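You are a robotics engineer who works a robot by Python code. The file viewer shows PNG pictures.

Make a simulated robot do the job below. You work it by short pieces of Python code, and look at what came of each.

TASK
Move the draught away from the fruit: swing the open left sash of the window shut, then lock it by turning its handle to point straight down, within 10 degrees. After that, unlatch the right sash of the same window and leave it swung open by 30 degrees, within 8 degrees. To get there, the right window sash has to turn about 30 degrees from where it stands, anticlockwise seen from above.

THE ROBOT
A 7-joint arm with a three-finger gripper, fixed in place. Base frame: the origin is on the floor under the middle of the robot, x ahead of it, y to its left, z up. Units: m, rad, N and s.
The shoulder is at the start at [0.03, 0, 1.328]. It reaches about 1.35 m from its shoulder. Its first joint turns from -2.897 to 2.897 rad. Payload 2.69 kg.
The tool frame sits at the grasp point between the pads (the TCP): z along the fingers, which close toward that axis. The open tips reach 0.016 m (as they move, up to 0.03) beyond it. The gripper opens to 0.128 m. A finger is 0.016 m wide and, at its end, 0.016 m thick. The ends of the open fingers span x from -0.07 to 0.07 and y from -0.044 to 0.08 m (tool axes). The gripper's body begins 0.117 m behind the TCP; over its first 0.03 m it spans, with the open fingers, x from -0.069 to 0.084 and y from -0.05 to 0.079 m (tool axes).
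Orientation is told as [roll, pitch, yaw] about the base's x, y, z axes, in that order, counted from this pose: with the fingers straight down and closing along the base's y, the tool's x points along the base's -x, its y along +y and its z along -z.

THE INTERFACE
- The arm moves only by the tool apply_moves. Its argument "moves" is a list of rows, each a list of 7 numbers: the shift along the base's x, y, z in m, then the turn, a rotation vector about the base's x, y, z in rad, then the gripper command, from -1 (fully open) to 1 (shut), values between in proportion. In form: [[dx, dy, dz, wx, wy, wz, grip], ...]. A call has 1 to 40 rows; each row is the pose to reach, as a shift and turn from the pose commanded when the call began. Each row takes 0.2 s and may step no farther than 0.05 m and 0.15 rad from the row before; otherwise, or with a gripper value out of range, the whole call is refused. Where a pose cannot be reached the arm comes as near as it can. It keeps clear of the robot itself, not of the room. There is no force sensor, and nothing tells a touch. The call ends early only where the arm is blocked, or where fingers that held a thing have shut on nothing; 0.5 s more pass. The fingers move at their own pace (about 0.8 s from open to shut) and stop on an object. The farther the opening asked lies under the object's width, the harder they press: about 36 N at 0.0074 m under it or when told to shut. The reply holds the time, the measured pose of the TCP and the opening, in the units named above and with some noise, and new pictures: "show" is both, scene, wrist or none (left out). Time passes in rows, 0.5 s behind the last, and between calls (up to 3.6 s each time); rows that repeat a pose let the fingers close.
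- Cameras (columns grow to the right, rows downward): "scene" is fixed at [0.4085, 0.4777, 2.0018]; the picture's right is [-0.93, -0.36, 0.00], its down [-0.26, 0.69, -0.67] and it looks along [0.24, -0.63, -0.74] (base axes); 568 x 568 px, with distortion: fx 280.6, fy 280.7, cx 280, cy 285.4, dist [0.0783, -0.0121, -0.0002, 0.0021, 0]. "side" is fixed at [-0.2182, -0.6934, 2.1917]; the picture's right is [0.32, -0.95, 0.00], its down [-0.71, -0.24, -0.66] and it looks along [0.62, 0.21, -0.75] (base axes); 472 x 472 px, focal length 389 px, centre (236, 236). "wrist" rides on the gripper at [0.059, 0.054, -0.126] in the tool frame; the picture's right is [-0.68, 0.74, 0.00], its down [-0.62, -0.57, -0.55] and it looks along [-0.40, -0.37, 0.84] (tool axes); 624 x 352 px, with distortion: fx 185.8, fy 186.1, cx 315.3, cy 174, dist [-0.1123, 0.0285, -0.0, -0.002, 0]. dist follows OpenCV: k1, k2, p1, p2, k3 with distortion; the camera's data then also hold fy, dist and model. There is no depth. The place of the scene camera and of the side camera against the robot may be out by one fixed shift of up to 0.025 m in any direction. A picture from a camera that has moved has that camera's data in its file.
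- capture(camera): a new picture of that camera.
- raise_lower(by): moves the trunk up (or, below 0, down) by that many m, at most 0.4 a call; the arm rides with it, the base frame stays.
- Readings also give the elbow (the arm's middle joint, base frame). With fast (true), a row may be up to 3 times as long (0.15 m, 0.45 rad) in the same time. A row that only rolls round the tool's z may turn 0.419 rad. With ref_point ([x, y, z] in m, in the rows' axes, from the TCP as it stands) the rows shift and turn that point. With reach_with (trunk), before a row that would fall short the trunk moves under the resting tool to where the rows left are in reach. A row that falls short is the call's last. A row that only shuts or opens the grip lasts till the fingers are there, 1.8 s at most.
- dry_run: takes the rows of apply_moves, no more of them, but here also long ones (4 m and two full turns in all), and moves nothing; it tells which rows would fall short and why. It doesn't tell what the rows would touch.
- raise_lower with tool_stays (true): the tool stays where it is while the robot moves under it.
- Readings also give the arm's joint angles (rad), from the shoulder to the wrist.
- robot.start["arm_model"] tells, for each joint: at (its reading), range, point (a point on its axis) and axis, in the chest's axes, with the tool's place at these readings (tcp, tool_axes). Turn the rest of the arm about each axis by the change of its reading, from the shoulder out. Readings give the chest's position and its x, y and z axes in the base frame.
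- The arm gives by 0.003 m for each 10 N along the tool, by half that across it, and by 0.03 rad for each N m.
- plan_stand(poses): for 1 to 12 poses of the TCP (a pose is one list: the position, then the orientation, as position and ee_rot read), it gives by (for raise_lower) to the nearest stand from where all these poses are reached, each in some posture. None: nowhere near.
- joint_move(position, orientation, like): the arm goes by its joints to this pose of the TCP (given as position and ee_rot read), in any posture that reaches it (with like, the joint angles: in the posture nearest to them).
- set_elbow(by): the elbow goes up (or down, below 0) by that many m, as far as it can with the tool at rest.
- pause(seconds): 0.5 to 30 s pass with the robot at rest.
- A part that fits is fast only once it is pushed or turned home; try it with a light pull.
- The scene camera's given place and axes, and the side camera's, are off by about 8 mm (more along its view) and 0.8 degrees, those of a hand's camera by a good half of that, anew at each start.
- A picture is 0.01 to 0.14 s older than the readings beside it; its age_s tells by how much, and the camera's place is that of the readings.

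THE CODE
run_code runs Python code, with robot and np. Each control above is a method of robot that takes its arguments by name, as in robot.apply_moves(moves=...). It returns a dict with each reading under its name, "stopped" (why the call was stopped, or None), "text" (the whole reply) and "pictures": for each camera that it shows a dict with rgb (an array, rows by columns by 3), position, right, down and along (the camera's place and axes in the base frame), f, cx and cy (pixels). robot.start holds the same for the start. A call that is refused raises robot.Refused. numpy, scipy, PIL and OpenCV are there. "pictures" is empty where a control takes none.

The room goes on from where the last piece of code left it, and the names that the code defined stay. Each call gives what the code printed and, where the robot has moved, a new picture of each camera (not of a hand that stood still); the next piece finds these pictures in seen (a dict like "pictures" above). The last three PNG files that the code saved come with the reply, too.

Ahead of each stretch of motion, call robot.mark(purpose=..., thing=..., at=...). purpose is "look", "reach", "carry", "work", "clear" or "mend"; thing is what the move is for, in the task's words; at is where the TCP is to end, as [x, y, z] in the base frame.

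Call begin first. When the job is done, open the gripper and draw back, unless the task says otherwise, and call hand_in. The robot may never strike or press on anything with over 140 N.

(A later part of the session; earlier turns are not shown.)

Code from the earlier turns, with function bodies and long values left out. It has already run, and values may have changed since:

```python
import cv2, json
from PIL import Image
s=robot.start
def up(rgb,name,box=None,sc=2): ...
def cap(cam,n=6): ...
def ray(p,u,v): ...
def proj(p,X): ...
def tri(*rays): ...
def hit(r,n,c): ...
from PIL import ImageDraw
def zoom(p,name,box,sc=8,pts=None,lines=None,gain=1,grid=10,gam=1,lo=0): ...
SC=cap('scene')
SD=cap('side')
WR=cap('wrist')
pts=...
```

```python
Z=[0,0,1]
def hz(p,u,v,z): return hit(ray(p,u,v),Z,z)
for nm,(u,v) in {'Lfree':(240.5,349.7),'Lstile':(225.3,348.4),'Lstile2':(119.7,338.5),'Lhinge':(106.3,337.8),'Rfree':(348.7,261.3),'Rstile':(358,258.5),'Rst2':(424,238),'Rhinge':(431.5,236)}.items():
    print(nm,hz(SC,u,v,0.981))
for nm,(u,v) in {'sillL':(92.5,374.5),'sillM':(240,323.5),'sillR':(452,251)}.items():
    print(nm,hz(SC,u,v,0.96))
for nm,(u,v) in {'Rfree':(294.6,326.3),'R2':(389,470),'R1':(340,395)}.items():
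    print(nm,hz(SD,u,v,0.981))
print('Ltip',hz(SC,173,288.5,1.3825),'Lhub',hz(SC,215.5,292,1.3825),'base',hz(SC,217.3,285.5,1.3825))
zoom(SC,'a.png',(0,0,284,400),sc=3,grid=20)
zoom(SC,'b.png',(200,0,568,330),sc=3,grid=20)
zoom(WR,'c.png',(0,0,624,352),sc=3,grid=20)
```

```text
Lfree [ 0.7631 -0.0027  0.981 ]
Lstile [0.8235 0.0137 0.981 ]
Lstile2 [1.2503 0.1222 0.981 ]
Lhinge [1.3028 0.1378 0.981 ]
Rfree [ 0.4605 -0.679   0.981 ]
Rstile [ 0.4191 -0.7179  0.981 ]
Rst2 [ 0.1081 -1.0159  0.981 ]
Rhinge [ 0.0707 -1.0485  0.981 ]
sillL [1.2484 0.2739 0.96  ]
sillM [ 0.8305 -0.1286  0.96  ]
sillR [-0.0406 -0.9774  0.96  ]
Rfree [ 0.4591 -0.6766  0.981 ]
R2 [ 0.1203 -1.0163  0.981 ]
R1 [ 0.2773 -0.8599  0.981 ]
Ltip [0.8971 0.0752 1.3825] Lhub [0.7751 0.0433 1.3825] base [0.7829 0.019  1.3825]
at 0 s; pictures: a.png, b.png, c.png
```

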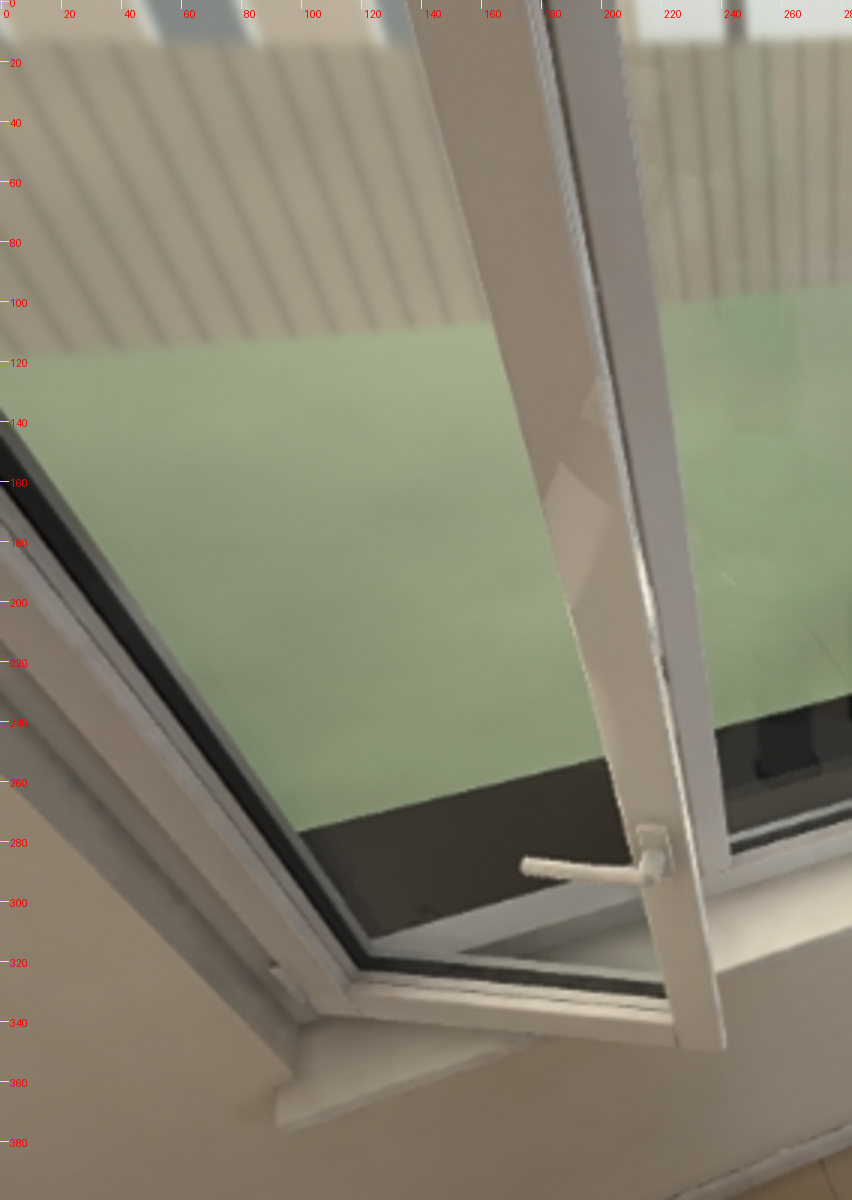

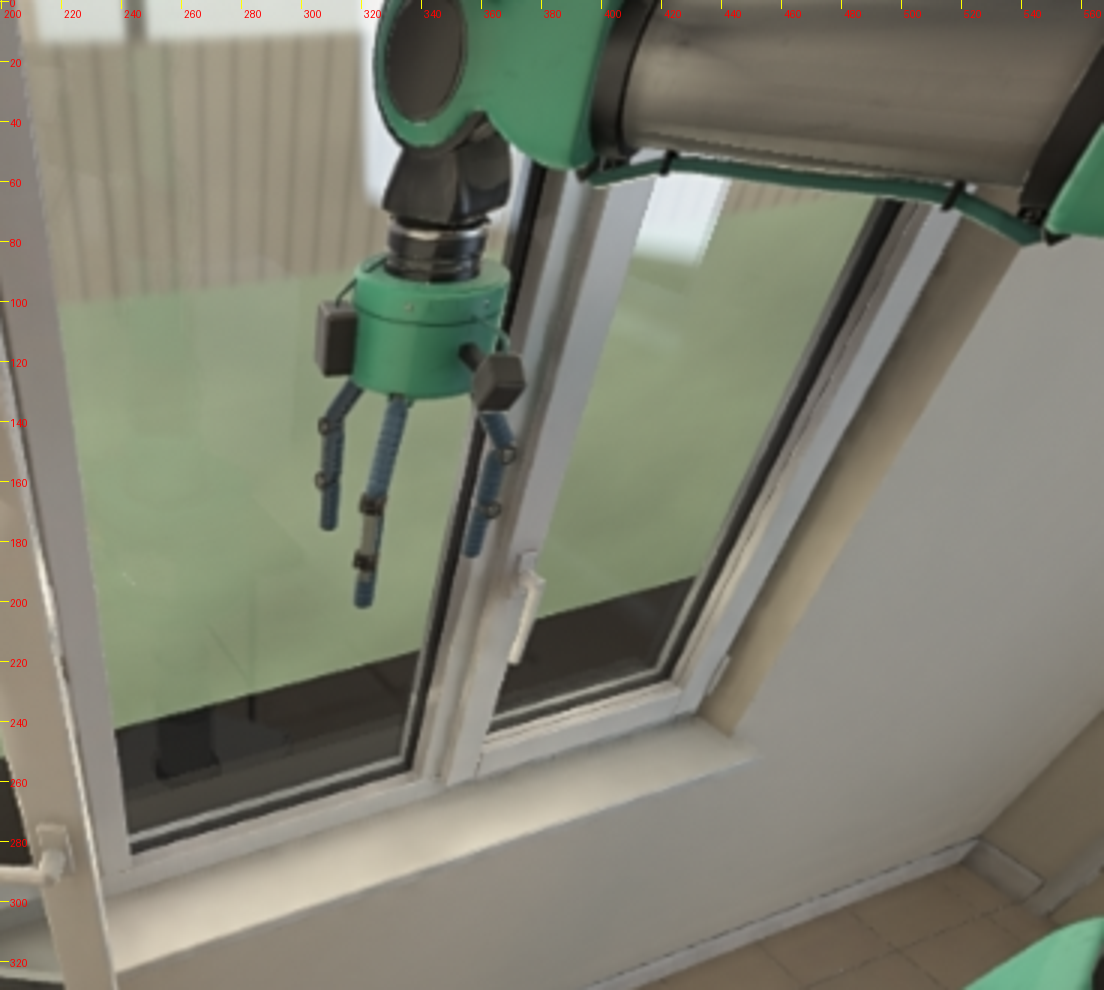

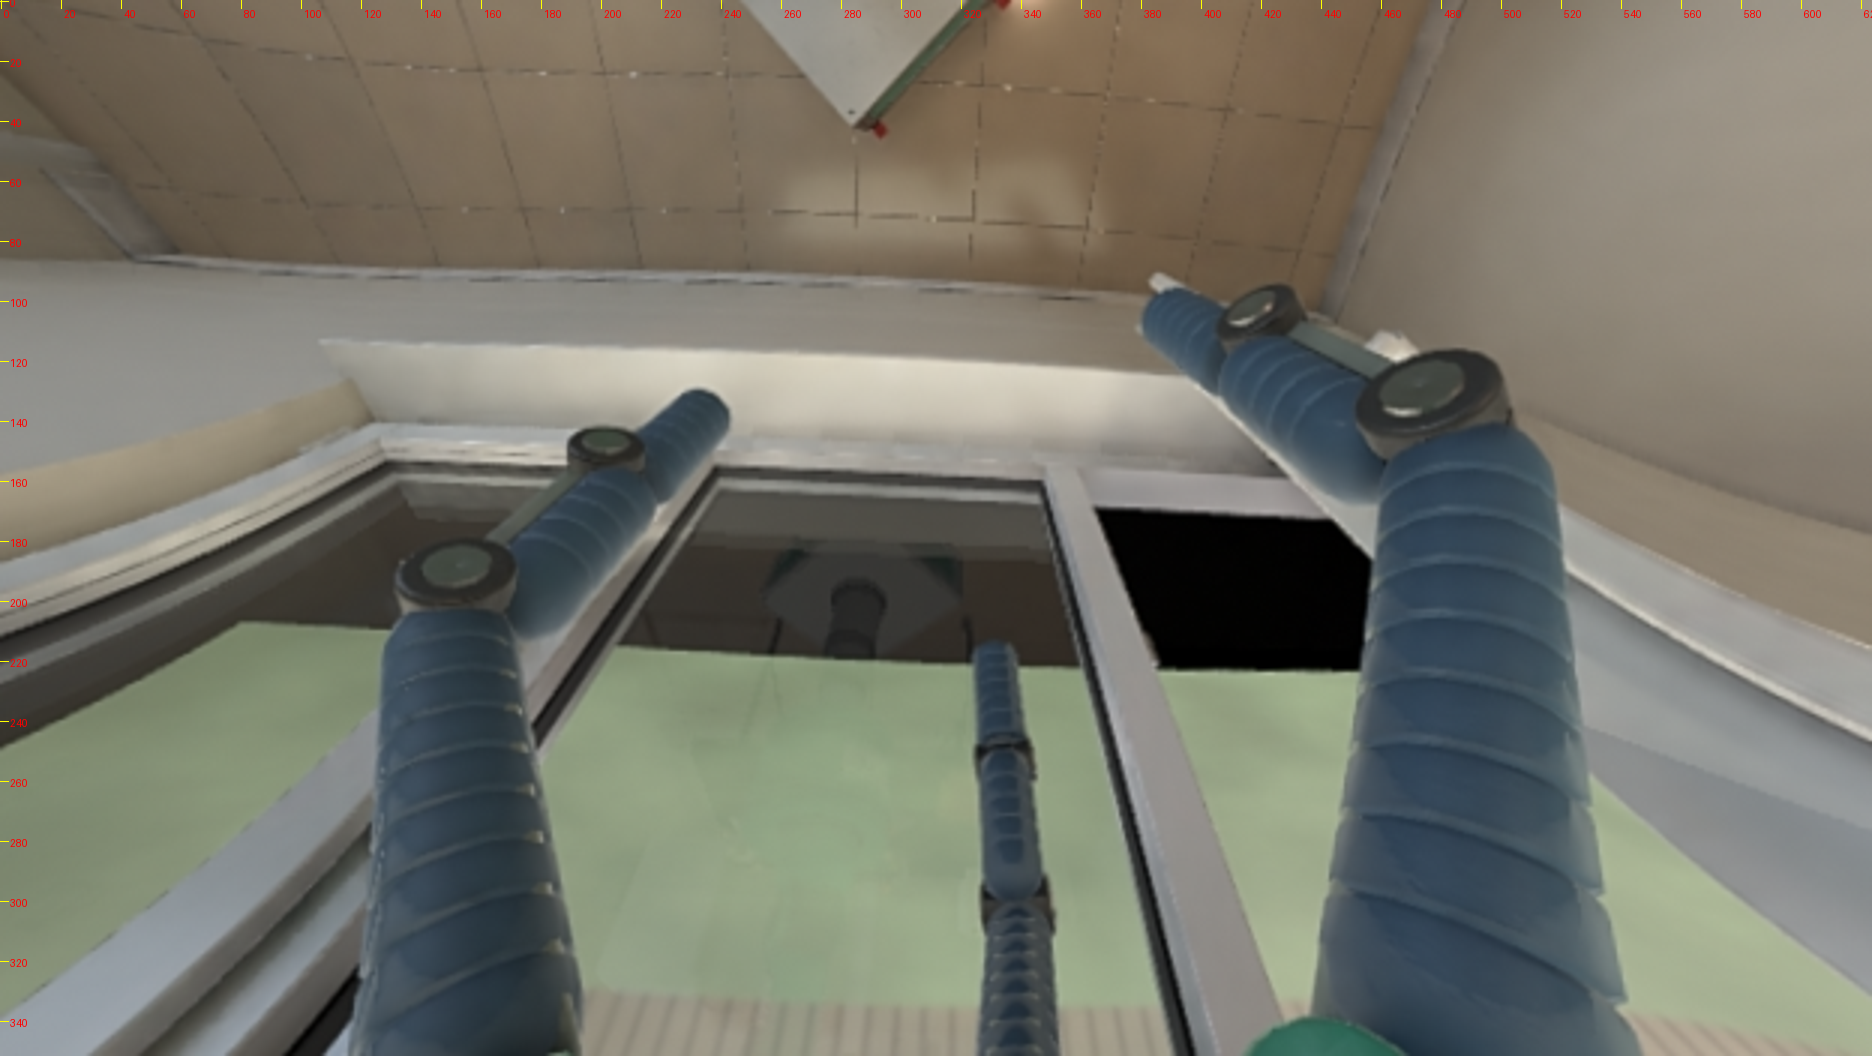

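```python
from scipy.spatial.transform import Rotation as Ro
from scipy.optimize import least_squares
AM=s['arm_model'];q0=np.array(AM['at']);RG=np.array(AM['range']);CH=np.array([0,0,1.3281])
def fk(q,ch=CH):
    R=np.eye(3);t=np.zeros(3);J=[]
    for i in range(7):
        p=np.array(AM['point'][i]);a=np.array(AM['axis'][i]);a=a/np.linalg.norm(a)
        J.append(R@p+t+ch)
        Ri=Ro.from_rotvec(a*(q[i]-q0[i])).as_matrix()
        t=t+R@(p-Ri@p);R=R@Ri
    return R@np.array(AM['tcp'])+t+ch,R@np.array(AM['tool_axes']).T,np.array(J)
def ik(p,R,qs,qr=None,w=0.01):
    qr=qs if qr is None else qr
    def f(q):
        a,B,_=fk(q);return np.r_[(a-p)*10,Ro.from_matrix(B@R.T).as_rotvec()*3,(q-qr)*w]
    r=least_squares(f,np.clip(qs,RG[:,0]+1e-3,RG[:,1]-1e-3),bounds=(RG[:,0],RG[:,1]))
    return r.x,np.linalg.norm(r.fun[:6])
D=np.radians
e=lambda a:np.array([np.cos(D(a)),np.sin(D(a)),0.])
Zv=np.array([0,0,1.])
Rdown=np.diag([-1.,1,-1])
def Rtool(a,roll):
    # a: azimuth of sash line (towards left as seen from room); roll: anticlockwise seen from room; 0 = x left,y up
    z=e(a-90);R=np.stack([e(a),Zv,z],1)
    return Ro.from_rotvec(-z*D(roll)).as_matrix()@R
HL=np.array([1.30,0.14,0]);HR=np.array([0.075,-1.055,0]);zh=1.375
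def poseL(a,roll,back=0,g=0.075):
    R=Rtool(a,roll);hub=HL-0.52*e(a)+(0.04+back)*e(a+90)+zh*Zv
    return hub+g*R[:,0],R
def poseR(a,roll,back=0,g=0.075):
    R=Rtool(a,roll);hub=HR+0.52*e(a)+(0.04+back)*e(a+90)+zh*Zv
    return hub+g*R[:,0],R
q=np.array([-0.5,0.5,0.3,1.5,1.5,-1.5,0])
for nm,(p,R) in [('pre',poseL(14.6,0,.12)),('g',poseL(14.6,0)),('shut',poseL(44.2,0)),('lock',poseL(44.2,90)),('back',poseL(44.2,90,.08)),('preR',poseR(44.2,90,.08)),('gR',poseR(44.2,90)),('un',poseR(44.2,180)),('open',poseR(74.2,180)),('back',poseR(74.2,180,.1))]:
    q,er=ik(p,R,q);print(nm,p,q,round(er,4),'wrist',fk(q)[2][5])
r=robot.dry_run(moves=[[0,0,-0.03,0,0,0,-1]]);print(r)
```

```text
pre [0.829  0.1827 1.375 ] [-0.557   0.6873  0.3068  1.2428  1.7611 -1.8068  0.6888] 0.0 wrist [0.7585 0.4536 1.375 ]
g [0.8593 0.0665 1.375 ] [-0.4186  0.6309  0.3322  1.315   1.6778 -1.6949  0.714 ] 0.0 wrist [0.7887 0.3375 1.375 ]
shut [ 0.9531 -0.1416  1.375 ] [-0.0812  0.4423  0.4191  1.5468  1.0205 -1.1304  0.9637] 0.0001 wrist [0.7579 0.0592 1.375 ]
lock [ 0.8993 -0.1938  1.3   ] [-0.0102  0.4923  0.3904  1.7132  0.8873 -1.2046 -0.414 ] 0.0001 wrist [0.7041 0.0069 1.3   ]
back [ 0.8435 -0.1365  1.3   ] [-0.1035  0.4173  0.4235  1.8212  0.9601 -1.2809 -0.3876] 0.0 wrist [0.6483 0.0642 1.3   ]
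preR [ 0.3641 -0.6064  1.3   ] [ 1.2406  0.2136  0.4641  2.2281 -0.4522 -1.358   0.1022] 0.0001 wrist [ 0.1689 -0.4057  1.3   ]
gR [ 0.4199 -0.6638  1.3   ] [ 1.1726  0.3014  0.4229  2.094  -0.3917 -1.2705  0.1216] 0.0 wrist [ 0.2247 -0.4631  1.3   ]
un [ 0.3661 -0.7161  1.375 ] [ 1.3036  0.1866  0.4318  2.0153 -0.5634 -1.1309 -1.308 ] 0.0001 wrist [ 0.1709 -0.5154  1.375 ]
open [ 0.1577 -0.6159  1.375 ] [ 1.8273  0.2352  0.3964  1.9831 -1.5543 -1.5611 -1.0441] 0.0001 wrist [-0.1117 -0.5397  1.375 ]
back [ 0.0615 -0.5887  1.375 ] [ 2.0052  0.2453  0.3934  1.9689 -1.7078 -1.6512 -1.0425] 0.0 wrist [-0.208  -0.5125  1.375 ]
{'stopped': None, 'text': 'every row is in reach', 'every row is in reach': '', 'pictures': {}}
at 0 s; pictures: scene, wrist, side
```

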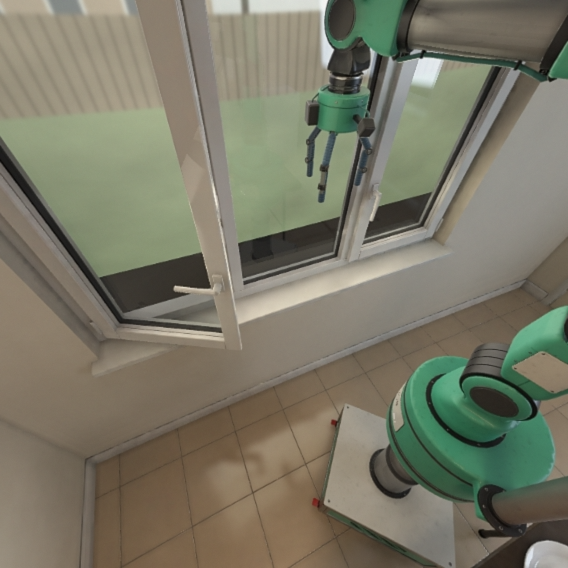

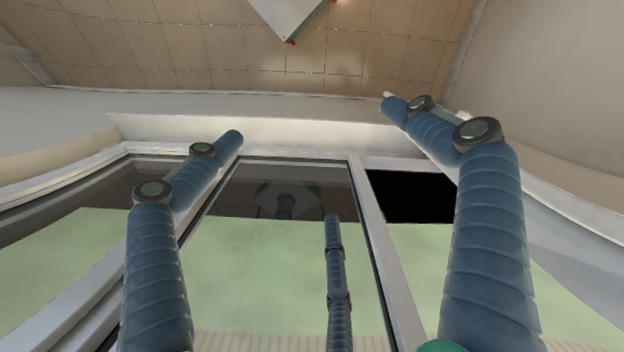

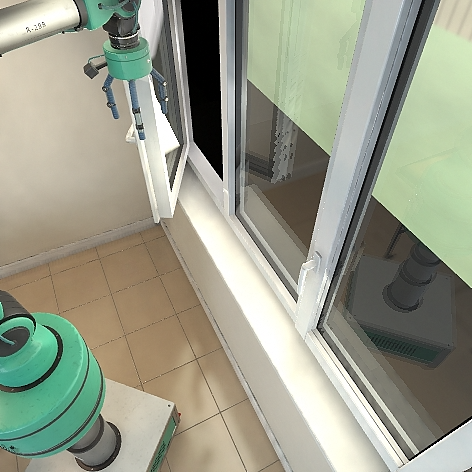

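```python
ss=lambda t:(lambda u:u*u*(3-2*u))(np.clip(t,0,1))
pS,RS,_=fk(q0)
pE,RE=poseL(14.6,0,0.13)
def bez(P,t):
    P=[np.array(a,float) for a in P]
    while len(P)>1: P=[(1-t)*a+t*b for a,b in zip(P[:-1],P[1:])]
    return P[0]
def path1(t):
    xy=bez([pS[:2],[0.60,-0.10],[0.585,0.05],[0.64,0.21],pE[:2]],t)
    z=pE[2]+(pS[2]-pE[2])*(1-t)**3.2
    p=np.r_[xy,z]
    az0=np.degrees(np.arctan2(p[1],p[0]-0.03))
    pitch=90*(1-min(t/0.85,1))**1.5
    az=az0+(-75.4-np.degrees(np.arctan2(pE[1],pE[0]-.03)))*np.clip((t-0.42)/0.58,0,1)**1.35
    zt=e(az)*np.cos(D(pitch))-Zv*np.sin(D(pitch)); y=e(az+90); R=np.stack([np.cross(y,zt),y,zt],1)
    roll=-0.35622+(np.pi/2+0.35622)*t
    return p,Ro.from_rotvec(zt*roll).as_matrix()@R
def resample(f,n,ease=True,wp=0.05,wr=0.15):
    ts=np.linspace(0,1,401);PR=[f(t) for t in ts]
    ds=[np.hypot(np.linalg.norm(b[0]-a[0])/wp,Ro.from_matrix(b[1]@a[1].T).magnitude()/wr) for a,b in zip(PR[:-1],PR[1:])]
    S=np.r_[0,np.cumsum(ds)];S/=S[-1]
    w=np.ones(n)
    if ease:
        k=min(3,n//3)
        for i in range(k): w[i]=w[-1-i]=(i+1)/(k+1)
    u=np.cumsum(w)/w.sum()
    return [f(np.interp(x,S,ts)) for x in u]
cur=[pS.copy(),Rdown.copy()]
def rows(PR,grip,base=None):
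    p0,R0=base or cur
    g=np.broadcast_to(grip,(len(PR),)); out=[];prev=np.zeros(3)
    for (p,R),gi in zip(PR,g):
        w=Ro.from_matrix(R@R0.T).as_rotvec();n=np.linalg.norm(w)
        if n>1e-6:
            w2=w*(1-2*np.pi/n)
            if np.linalg.norm(w2-prev)<np.linalg.norm(w-prev): w=w2
        prev=w;out.append([float(x) for x in np.r_[p-p0,w,gi]])
    return out
def steps(PR):
    A=[tuple(cur)]+list(PR)
    return max(np.linalg.norm(b[0]-a[0]) for a,b in zip(A[:-1],A[1:])),max(Ro.from_matrix(b[1]@a[1].T).magnitude() for a,b in zip(A[:-1],A[1:]))
HP=np.array([[0.08*np.cos(D(a)),0.08*np.sin(D(a)),z] for a in (90,210,330) for z in (0.02,-0.03,-0.08)]+[[0.075,0.07,-0.12],[0.08,0.075,-0.15]]+[[0.07*np.cos(D(a)),0.07*np.sin(D(a)),z] for a in range(0,360,45) for z in (-0.117,-0.2,-0.28)])
def clearL(p,R,a=14.6):
    X=p+HP@R.T-HL;u=-X@e(a);v=X@e(a+90)
    return np.min(np.hypot(np.maximum(0,np.maximum(u-0.56,-u)),np.maximum(0,np.maximum(v,-0.075-v))))
PR1=resample(path1,32);print(steps(PR1))
q=q0.copy()
for p,R in PR1:
    q,er=ik(p,R,q);print(p,np.round(q,2),round(er,3),round(clearL(p,R),3))
print(robot.dry_run(moves=rows(PR1,-1))['text'])
tail=[poseL(14.6,0),poseL(44.2,0),poseL(44.2,90),poseL(44.2,90,.08),poseR(44.2,90,.08),poseR(44.2,90),poseR(44.2,180),poseR(74.2,180)]
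try: print(robot.dry_run(moves=rows(PR1+tail,-1))['text'])
except Exception as ex: print(ex)
```

```text
(np.float64(0.02859787981443535), 0.1172527745316737)
[ 0.5358 -0.1848  1.6365] [ 0.35 -0.12  0.16  1.54  0.    1.54 -0.34] 0.0 0.203
[ 0.5397 -0.1791  1.6235] [ 0.34 -0.15  0.18  1.57  0.    1.47 -0.31] 0.0 0.201
[ 0.5453 -0.1701  1.6044] [ 0.32 -0.19  0.2   1.63  0.    1.37 -0.26] 0.0 0.199
[ 0.5523 -0.157   1.58  ] [ 0.29 -0.25  0.23  1.71  0.    1.23 -0.2 ] 0.0 0.197
[ 0.5586 -0.1428  1.5566] [ 0.26 -0.3   0.27  1.78  0.    1.09 -0.14] 0.0 0.193
[ 0.5645 -0.1275  1.5346] [ 0.23 -0.35  0.3   1.85  0.    0.95 -0.07] 0.0 0.179
[ 0.57   -0.111   1.5138] [ 0.2  -0.4   0.33  1.92  0.    0.8   0.  ] 0.0 0.166
[ 0.5751 -0.0935  1.4946] [ 0.17 -0.44  0.37  1.98  0.    0.66  0.07] 0.0 0.155
[ 0.5801 -0.075   1.4769] [ 0.14 -0.48  0.4   2.04  0.    0.51  0.15] 0.0 0.146
[ 0.585  -0.0556  1.4607] [ 0.1  -0.52  0.44  2.09  0.    0.37  0.22] 0.0 0.14
[ 0.59   -0.0355  1.4462] [ 0.06 -0.54  0.48  2.14  0.    0.22  0.3 ] 0.0 0.139
[ 0.5953 -0.0149  1.4332] [ 0.03 -0.56  0.53  2.17  0.    0.08  0.37] 0.0 0.134
[0.6012 0.0061 1.4218] [-0.01 -0.57  0.57  2.2   0.   -0.07  0.45] 0.0 0.126
[0.6073 0.026  1.4125] [-0.08 -0.52  0.54  2.25  0.28 -0.23  0.29] 0.0 0.121
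[0.6138 0.0449 1.4048] [-0.15 -0.48  0.56  2.27  0.45 -0.38  0.26] 0.0 0.117
[0.6209 0.0629 1.3984] [-0.24 -0.45  0.59  2.27  0.58 -0.54  0.27] 0.0 0.114
[0.6288 0.0802 1.3931] [-0.32 -0.4   0.62  2.24  0.69 -0.68  0.3 ] 0.0 0.112
[0.6375 0.0967 1.3888] [-0.4  -0.35  0.65  2.2   0.8  -0.82  0.35] 0.0 0.112
[0.6471 0.1122 1.3852] [-0.47 -0.3   0.68  2.15  0.9  -0.95  0.4 ] 0.0 0.113
[0.6578 0.1268 1.3824] [-0.53 -0.23  0.7   2.08  1.   -1.06  0.45] 0.0 0.114
[0.6695 0.1401 1.3802] [-0.57 -0.17  0.72  2.01  1.1  -1.16  0.5 ] 0.0 0.117
[0.6823 0.1522 1.3785] [-0.61 -0.09  0.73  1.92  1.19 -1.25  0.54] 0.0 0.12
[0.6961 0.1629 1.3772] [-0.63 -0.02  0.73  1.84  1.28 -1.33  0.57] 0.0 0.123
[0.711  0.172  1.3763] [-0.64  0.06  0.72  1.74  1.36 -1.4   0.6 ] 0.0 0.127
[0.7269 0.1796 1.3757] [-0.65  0.14  0.7   1.65  1.44 -1.47  0.62] 0.0 0.131
[0.7437 0.1855 1.3754] [-0.64  0.21  0.68  1.55  1.52 -1.52  0.63] 0.0 0.135
[0.7611 0.1898 1.3752] [-0.63  0.29  0.65  1.45  1.59 -1.58  0.64] 0.0 0.139
[0.7792 0.1924 1.375 ] [-0.62  0.37  0.62  1.35  1.65 -1.65  0.64] 0.0 0.144
[0.7977 0.1935 1.375 ] [-0.6   0.46  0.58  1.24  1.7  -1.72  0.65] 0.0 0.148
[0.812  0.1933 1.375 ] [-0.59  0.53  0.55  1.16  1.73 -1.77  0.65] 0.0 0.149
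[0.8216 0.1928 1.375 ] [-0.57  0.57  0.53  1.11  1.75 -1.8   0.65] 0.0 0.15
[0.8265 0.1923 1.375 ] [-0.57  0.6   0.52  1.08  1.76 -1.82  0.65] 0.0 0.15
every row is in reach
every row is in reach
at 0 s; pictures: scene, wrist, side
```

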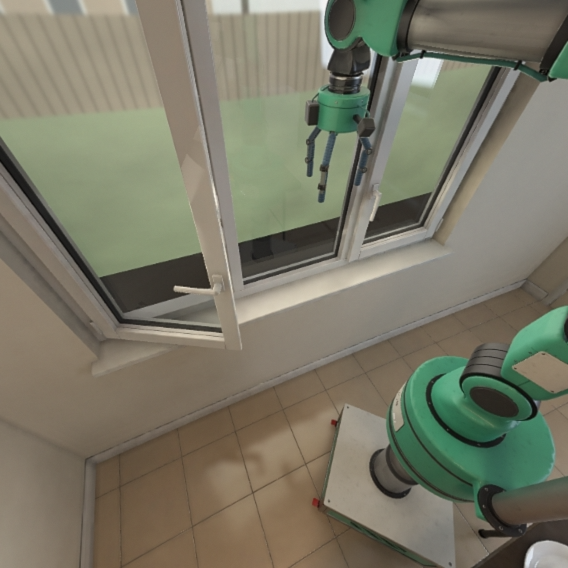

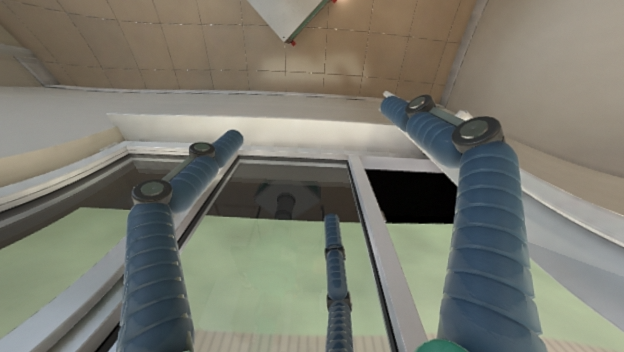

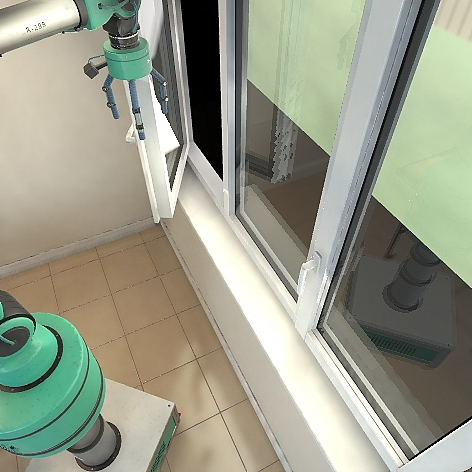

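```python
pE,RE=poseL(14.6,0,0.11)
def path1(t):
    xy=bez([pS[:2],[0.63,-0.11],[0.61,0.04],[0.66,0.21],pE[:2]],t)
    z=pE[2]+(pS[2]-pE[2])*(1-t)**3.4
    p=np.r_[xy,z]
    az0=np.degrees(np.arctan2(p[1],p[0]-0.03))
    pitch=90*(1-min(t/0.85,1))**1.5
    az=az0+(-75.4-np.degrees(np.arctan2(pE[1],pE[0]-.03)))*np.clip((t-0.46)/0.54,0,1)**1.4
    zt=e(az)*np.cos(D(pitch))-Zv*np.sin(D(pitch)); y=e(az+90); R=np.stack([np.cross(y,zt),y,zt],1)
    roll=-0.35622+(np.pi/2+0.35622)*t
    return p,Ro.from_rotvec(zt*roll).as_matrix()@R
PR1=resample(path1,32);print(steps(PR1),min(clearL(*a) for a in PR1))
t=robot.dry_run(moves=rows(PR1+tail,-1))['text'];print(t)
LOG=[]
def meas(r): return np.array(r['position']),Ro.from_euler('xyz',r['ee_rot']).as_matrix()@Rdown
def go(PR,grip,**k):
    r=robot.apply_moves(moves=rows(PR,grip),**k)
    LOG.append((PR[-1],r))
    print(r['text'])
    cur[0],cur[1]=PR[-1][0].copy(),PR[-1][1].copy()
    p,R=meas(r);print('stopped',r['stopped'],'cmd',cur[0],'err(tool axes)',cur[1].T@(p-cur[0]),'rot err',cur[1].T@Ro.from_matrix(R@cur[1].T).as_rotvec())
    return r
if t=='every row is in reach' and min(clearL(*a) for a in PR1)>0.075:
    robot.mark(purpose='reach',thing='handle of the left sash',at=[float(x) for x in poseL(14.6,0)[0]])
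    r=go(PR1,-1)
```

```text
(np.float64(0.029570843658093204), 0.12043670311065773) 0.08458372212979882
every row is in reach
time: 6.9
position: [0.8305, 0.1744, 1.3756]
ee_rot: [1.567, -0.005, -2.887]
opening: 0.1278
joint angles: [-0.546, 0.548, 0.609, 1.03, 1.745, -1.805, 0.632]
elbow: [0.3838, 0.2148, 1.6319]
joints allow a turn about the tool's z of: [2.443, -3.665]
trunk travel left (down, up): [-0.275, 0.075]
chest position: [-0.0001, 0.0006, 1.3281]
chest axes: [[1.0, 0.0, 0.0001], [0.0, 1.0, -0.0002], [-0.0001, 0.0002, 1.0]]
stopped None cmd [0.8316 0.173  1.375 ] err(tool axes) [-0.0007  0.0006 -0.0016] rot err [ 0.0038 -0.0002 -0.005 ]
at 7 s; pictures: scene, wrist, side
```

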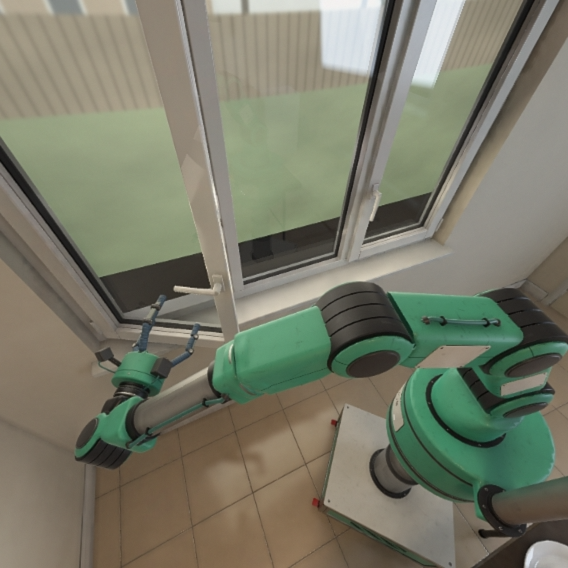

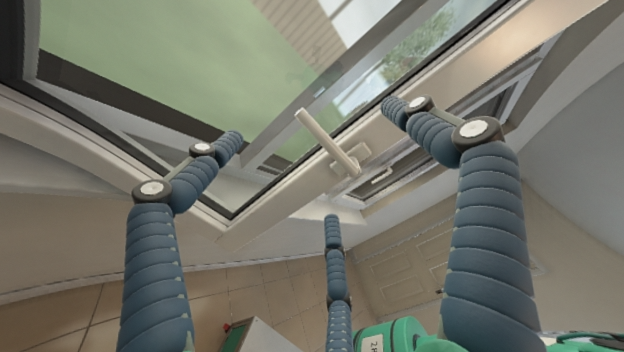

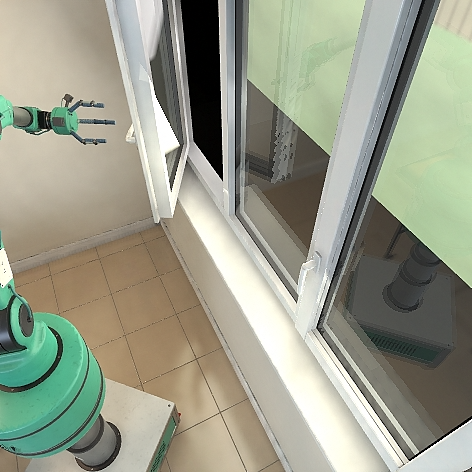

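```python
def cap(cam,n=6):
    ims=[];ps=[];ms=[]
    for i in range(n):
        r=robot.capture(camera=cam); p=r['pictures'][cam]; ims.append(np.asarray(p['rgb']).astype(float));ps.append(p)
        if 'position' in r: ms.append(meas(r))
    p=dict(p); p['rgb']=np.mean(ims,0)
    for k in ('position','right','down','along'): p[k]=np.mean([a[k] for a in ps],0)
    if ms: p['tcp']=(np.mean([m[0] for m in ms],0),Ro.from_matrix([m[1] for m in ms]).mean().as_matrix())
    return p
SC1=cap('scene');SD1=cap('side');WR1=cap('wrist')
print({a:b for a,b in WR1.items() if a!='rgb'});print({a:b for a,b in WR.items() if a!='rgb'})
zoom(WR1,'a.png',(280,90,410,230),sc=8,gain=1.2)
zoom(SC1,'b.png',(90,260,240,400),sc=7,gain=1.2)
zoom(SD1,'c.png',(45,80,160,165),sc=10,gam=1.5)
```

```text
{'position': array([0.8579, 0.3105, 1.4285]), 'right': array([-0.65  , -0.1725,  0.7401]), 'down': array([-0.738 ,  0.3759, -0.5604]), 'along': array([-0.1816, -0.9105, -0.3717]), 'f': 185.8, 'cx': 315.3, 'cy': 174.0, 'fy': 186.1, 'dist': array([-0.1123,  0.0285, -0.    , -0.002 ,  0.    ]), 'model': 'radial', 'age_s': 0.03}
{'position': array([ 0.4745, -0.1335,  1.7701]), 'right': array([ 0.6762,  0.7367, -0.0009]), 'down': array([ 0.6164, -0.5651,  0.5483]), 'along': array([ 0.4034, -0.3714, -0.8362]), 'f': 185.8, 'cx': 315.3, 'cy': 174.0, 'fy': 186.1, 'dist': array([-0.1123,  0.0285, -0.    , -0.002 ,  0.    ]), 'model': 'radial', 'age_s': 0.044}
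at 7 s; pictures: a.png, b.png, c.png
```

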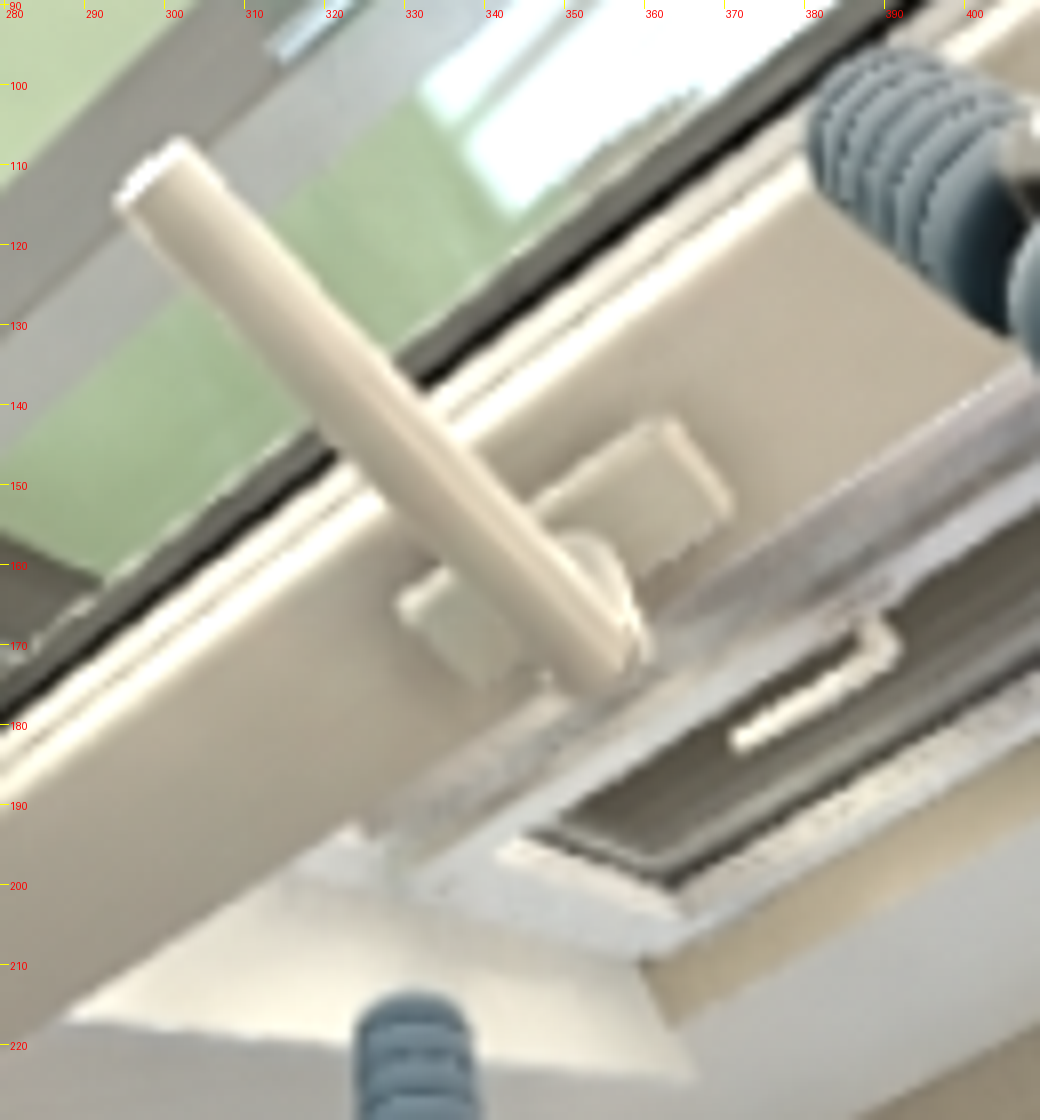

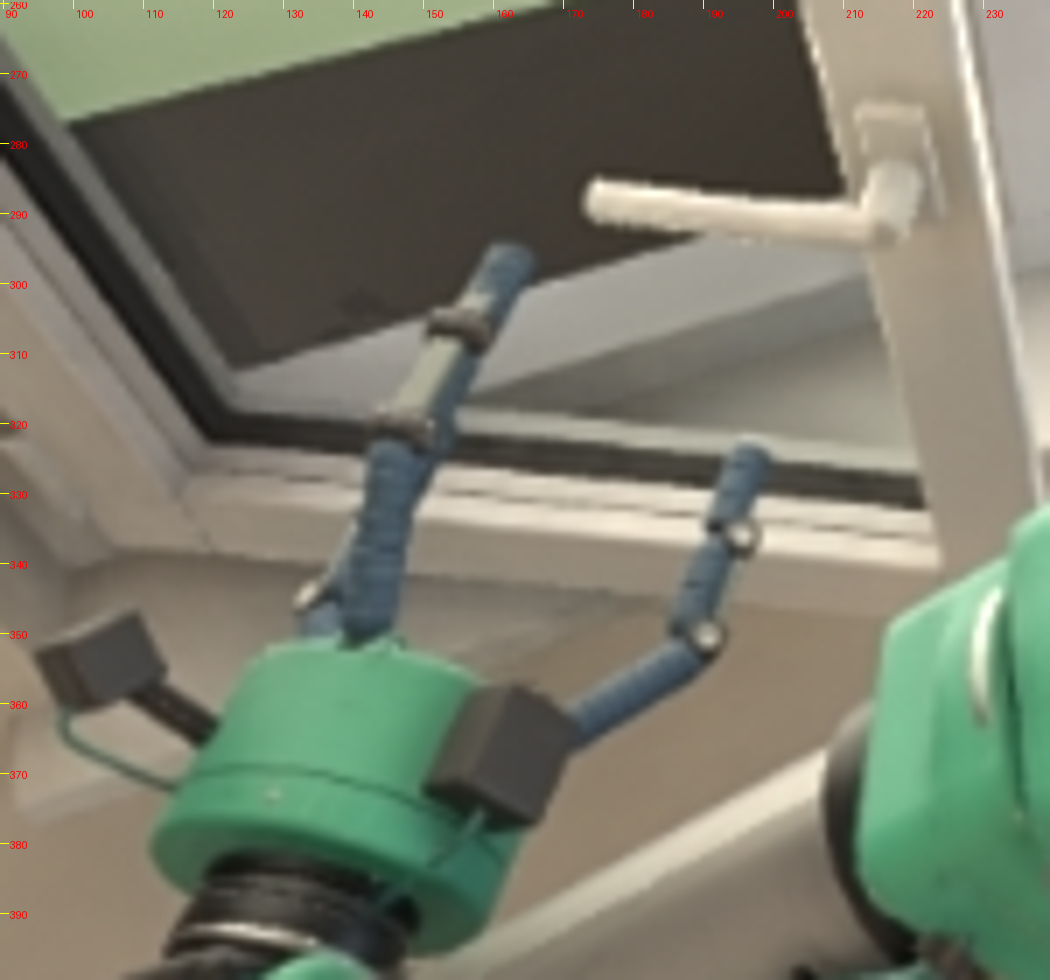

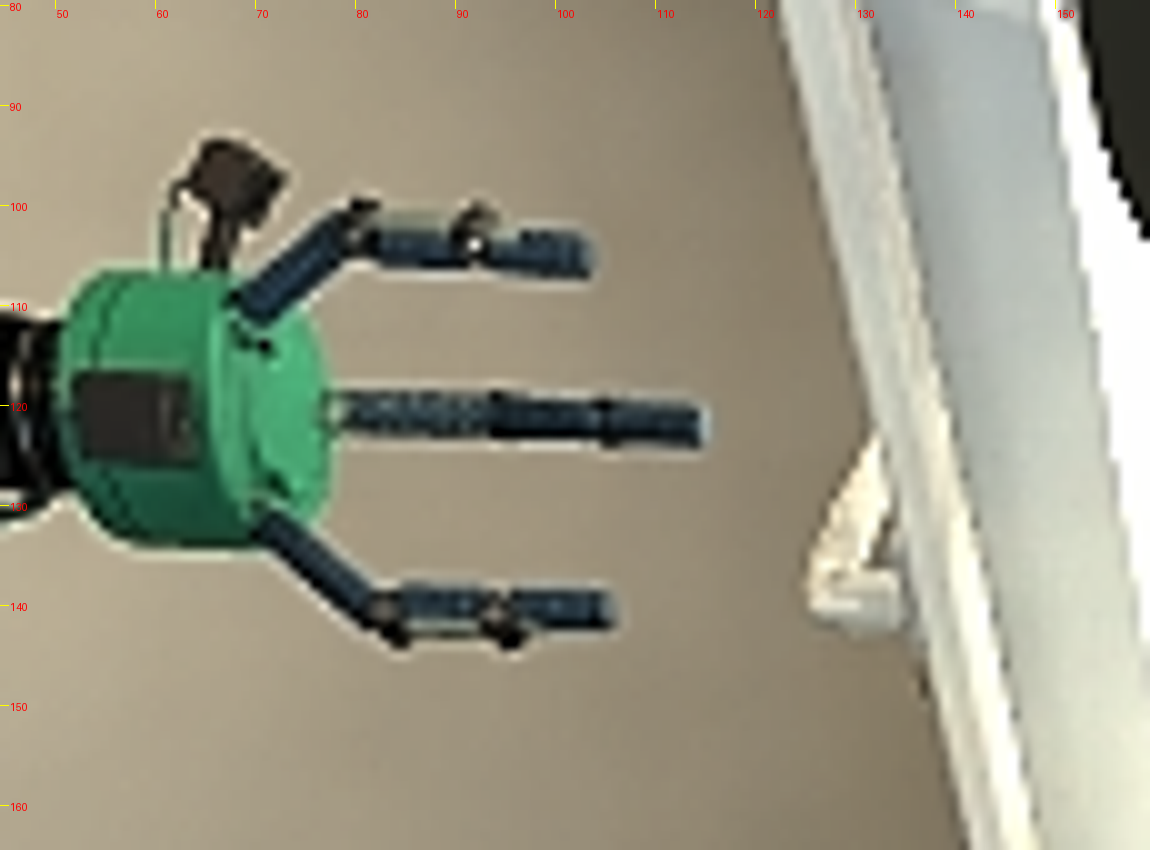

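```python
zoom(WR1,'a.png',(190,170,330,280),sc=8,gain=1.4)
zoom(WR1,'b.png',(0,40,140,170),sc=8,gain=1.6)
zoom(WR,'c.png',(95,100,265,180),sc=7,gain=1.3)
```

```text
at 7 s; pictures: a.png, b.png, c.png
```

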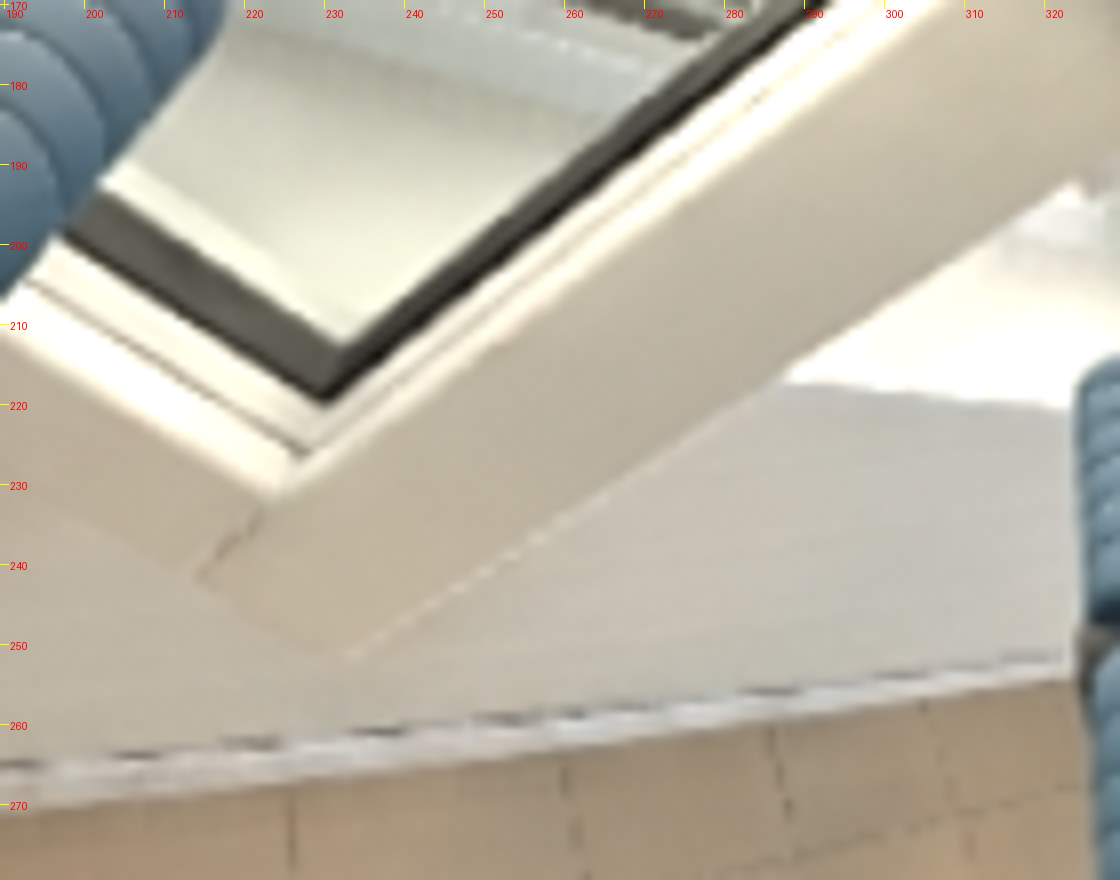

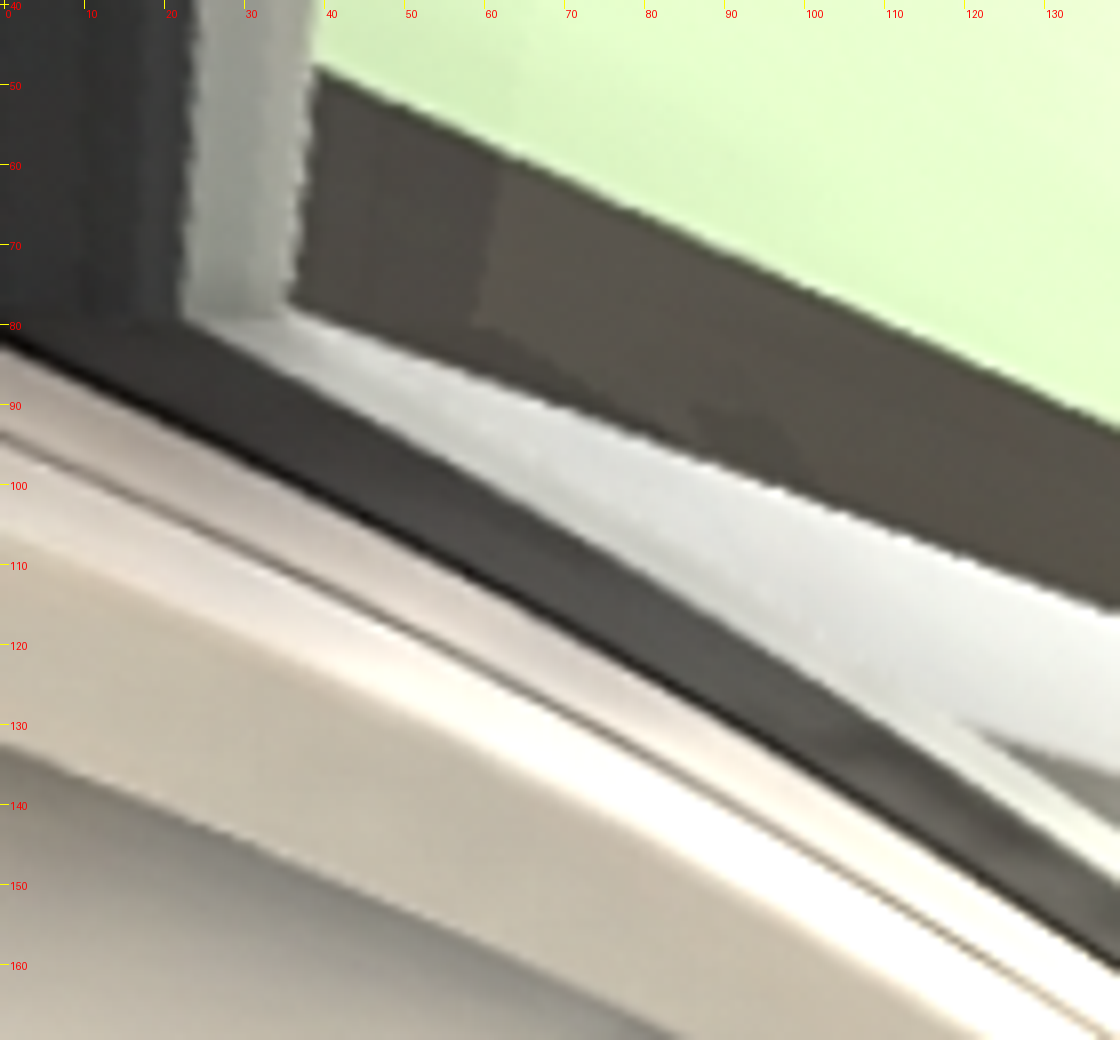

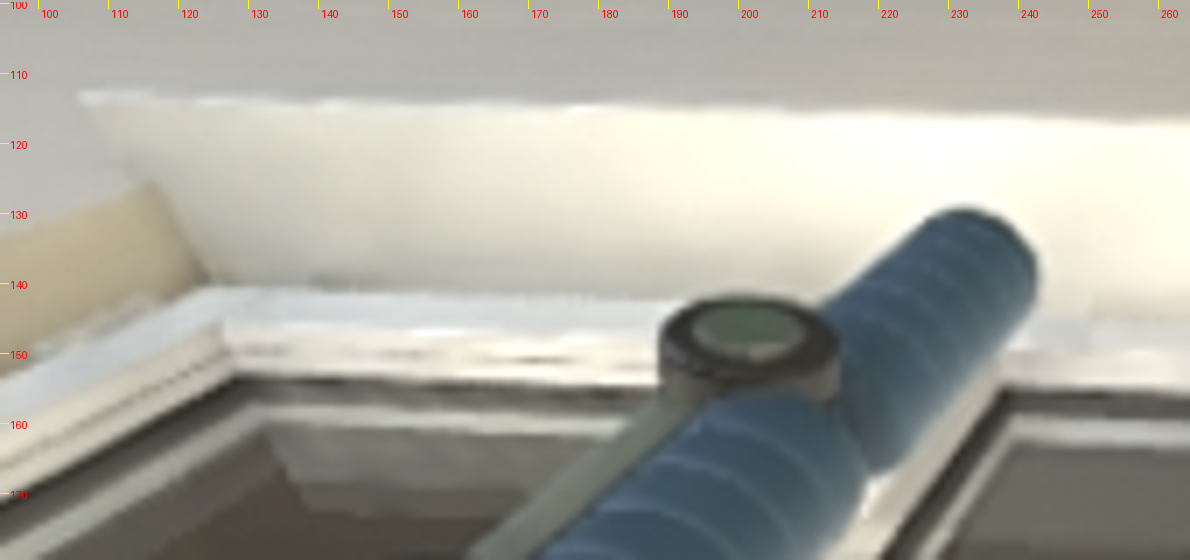

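```python
zoom(WR,'a.png',(330,80,480,190),sc=8,gain=1.3)
zoom(SD,'b.png',(205,170,305,260),sc=10,gam=1.2)
zoom(SC1,'c.png',(225,230,365,300),sc=9,gain=1.4)
```

```text
at 7 s; pictures: a.png, b.png, c.png
```

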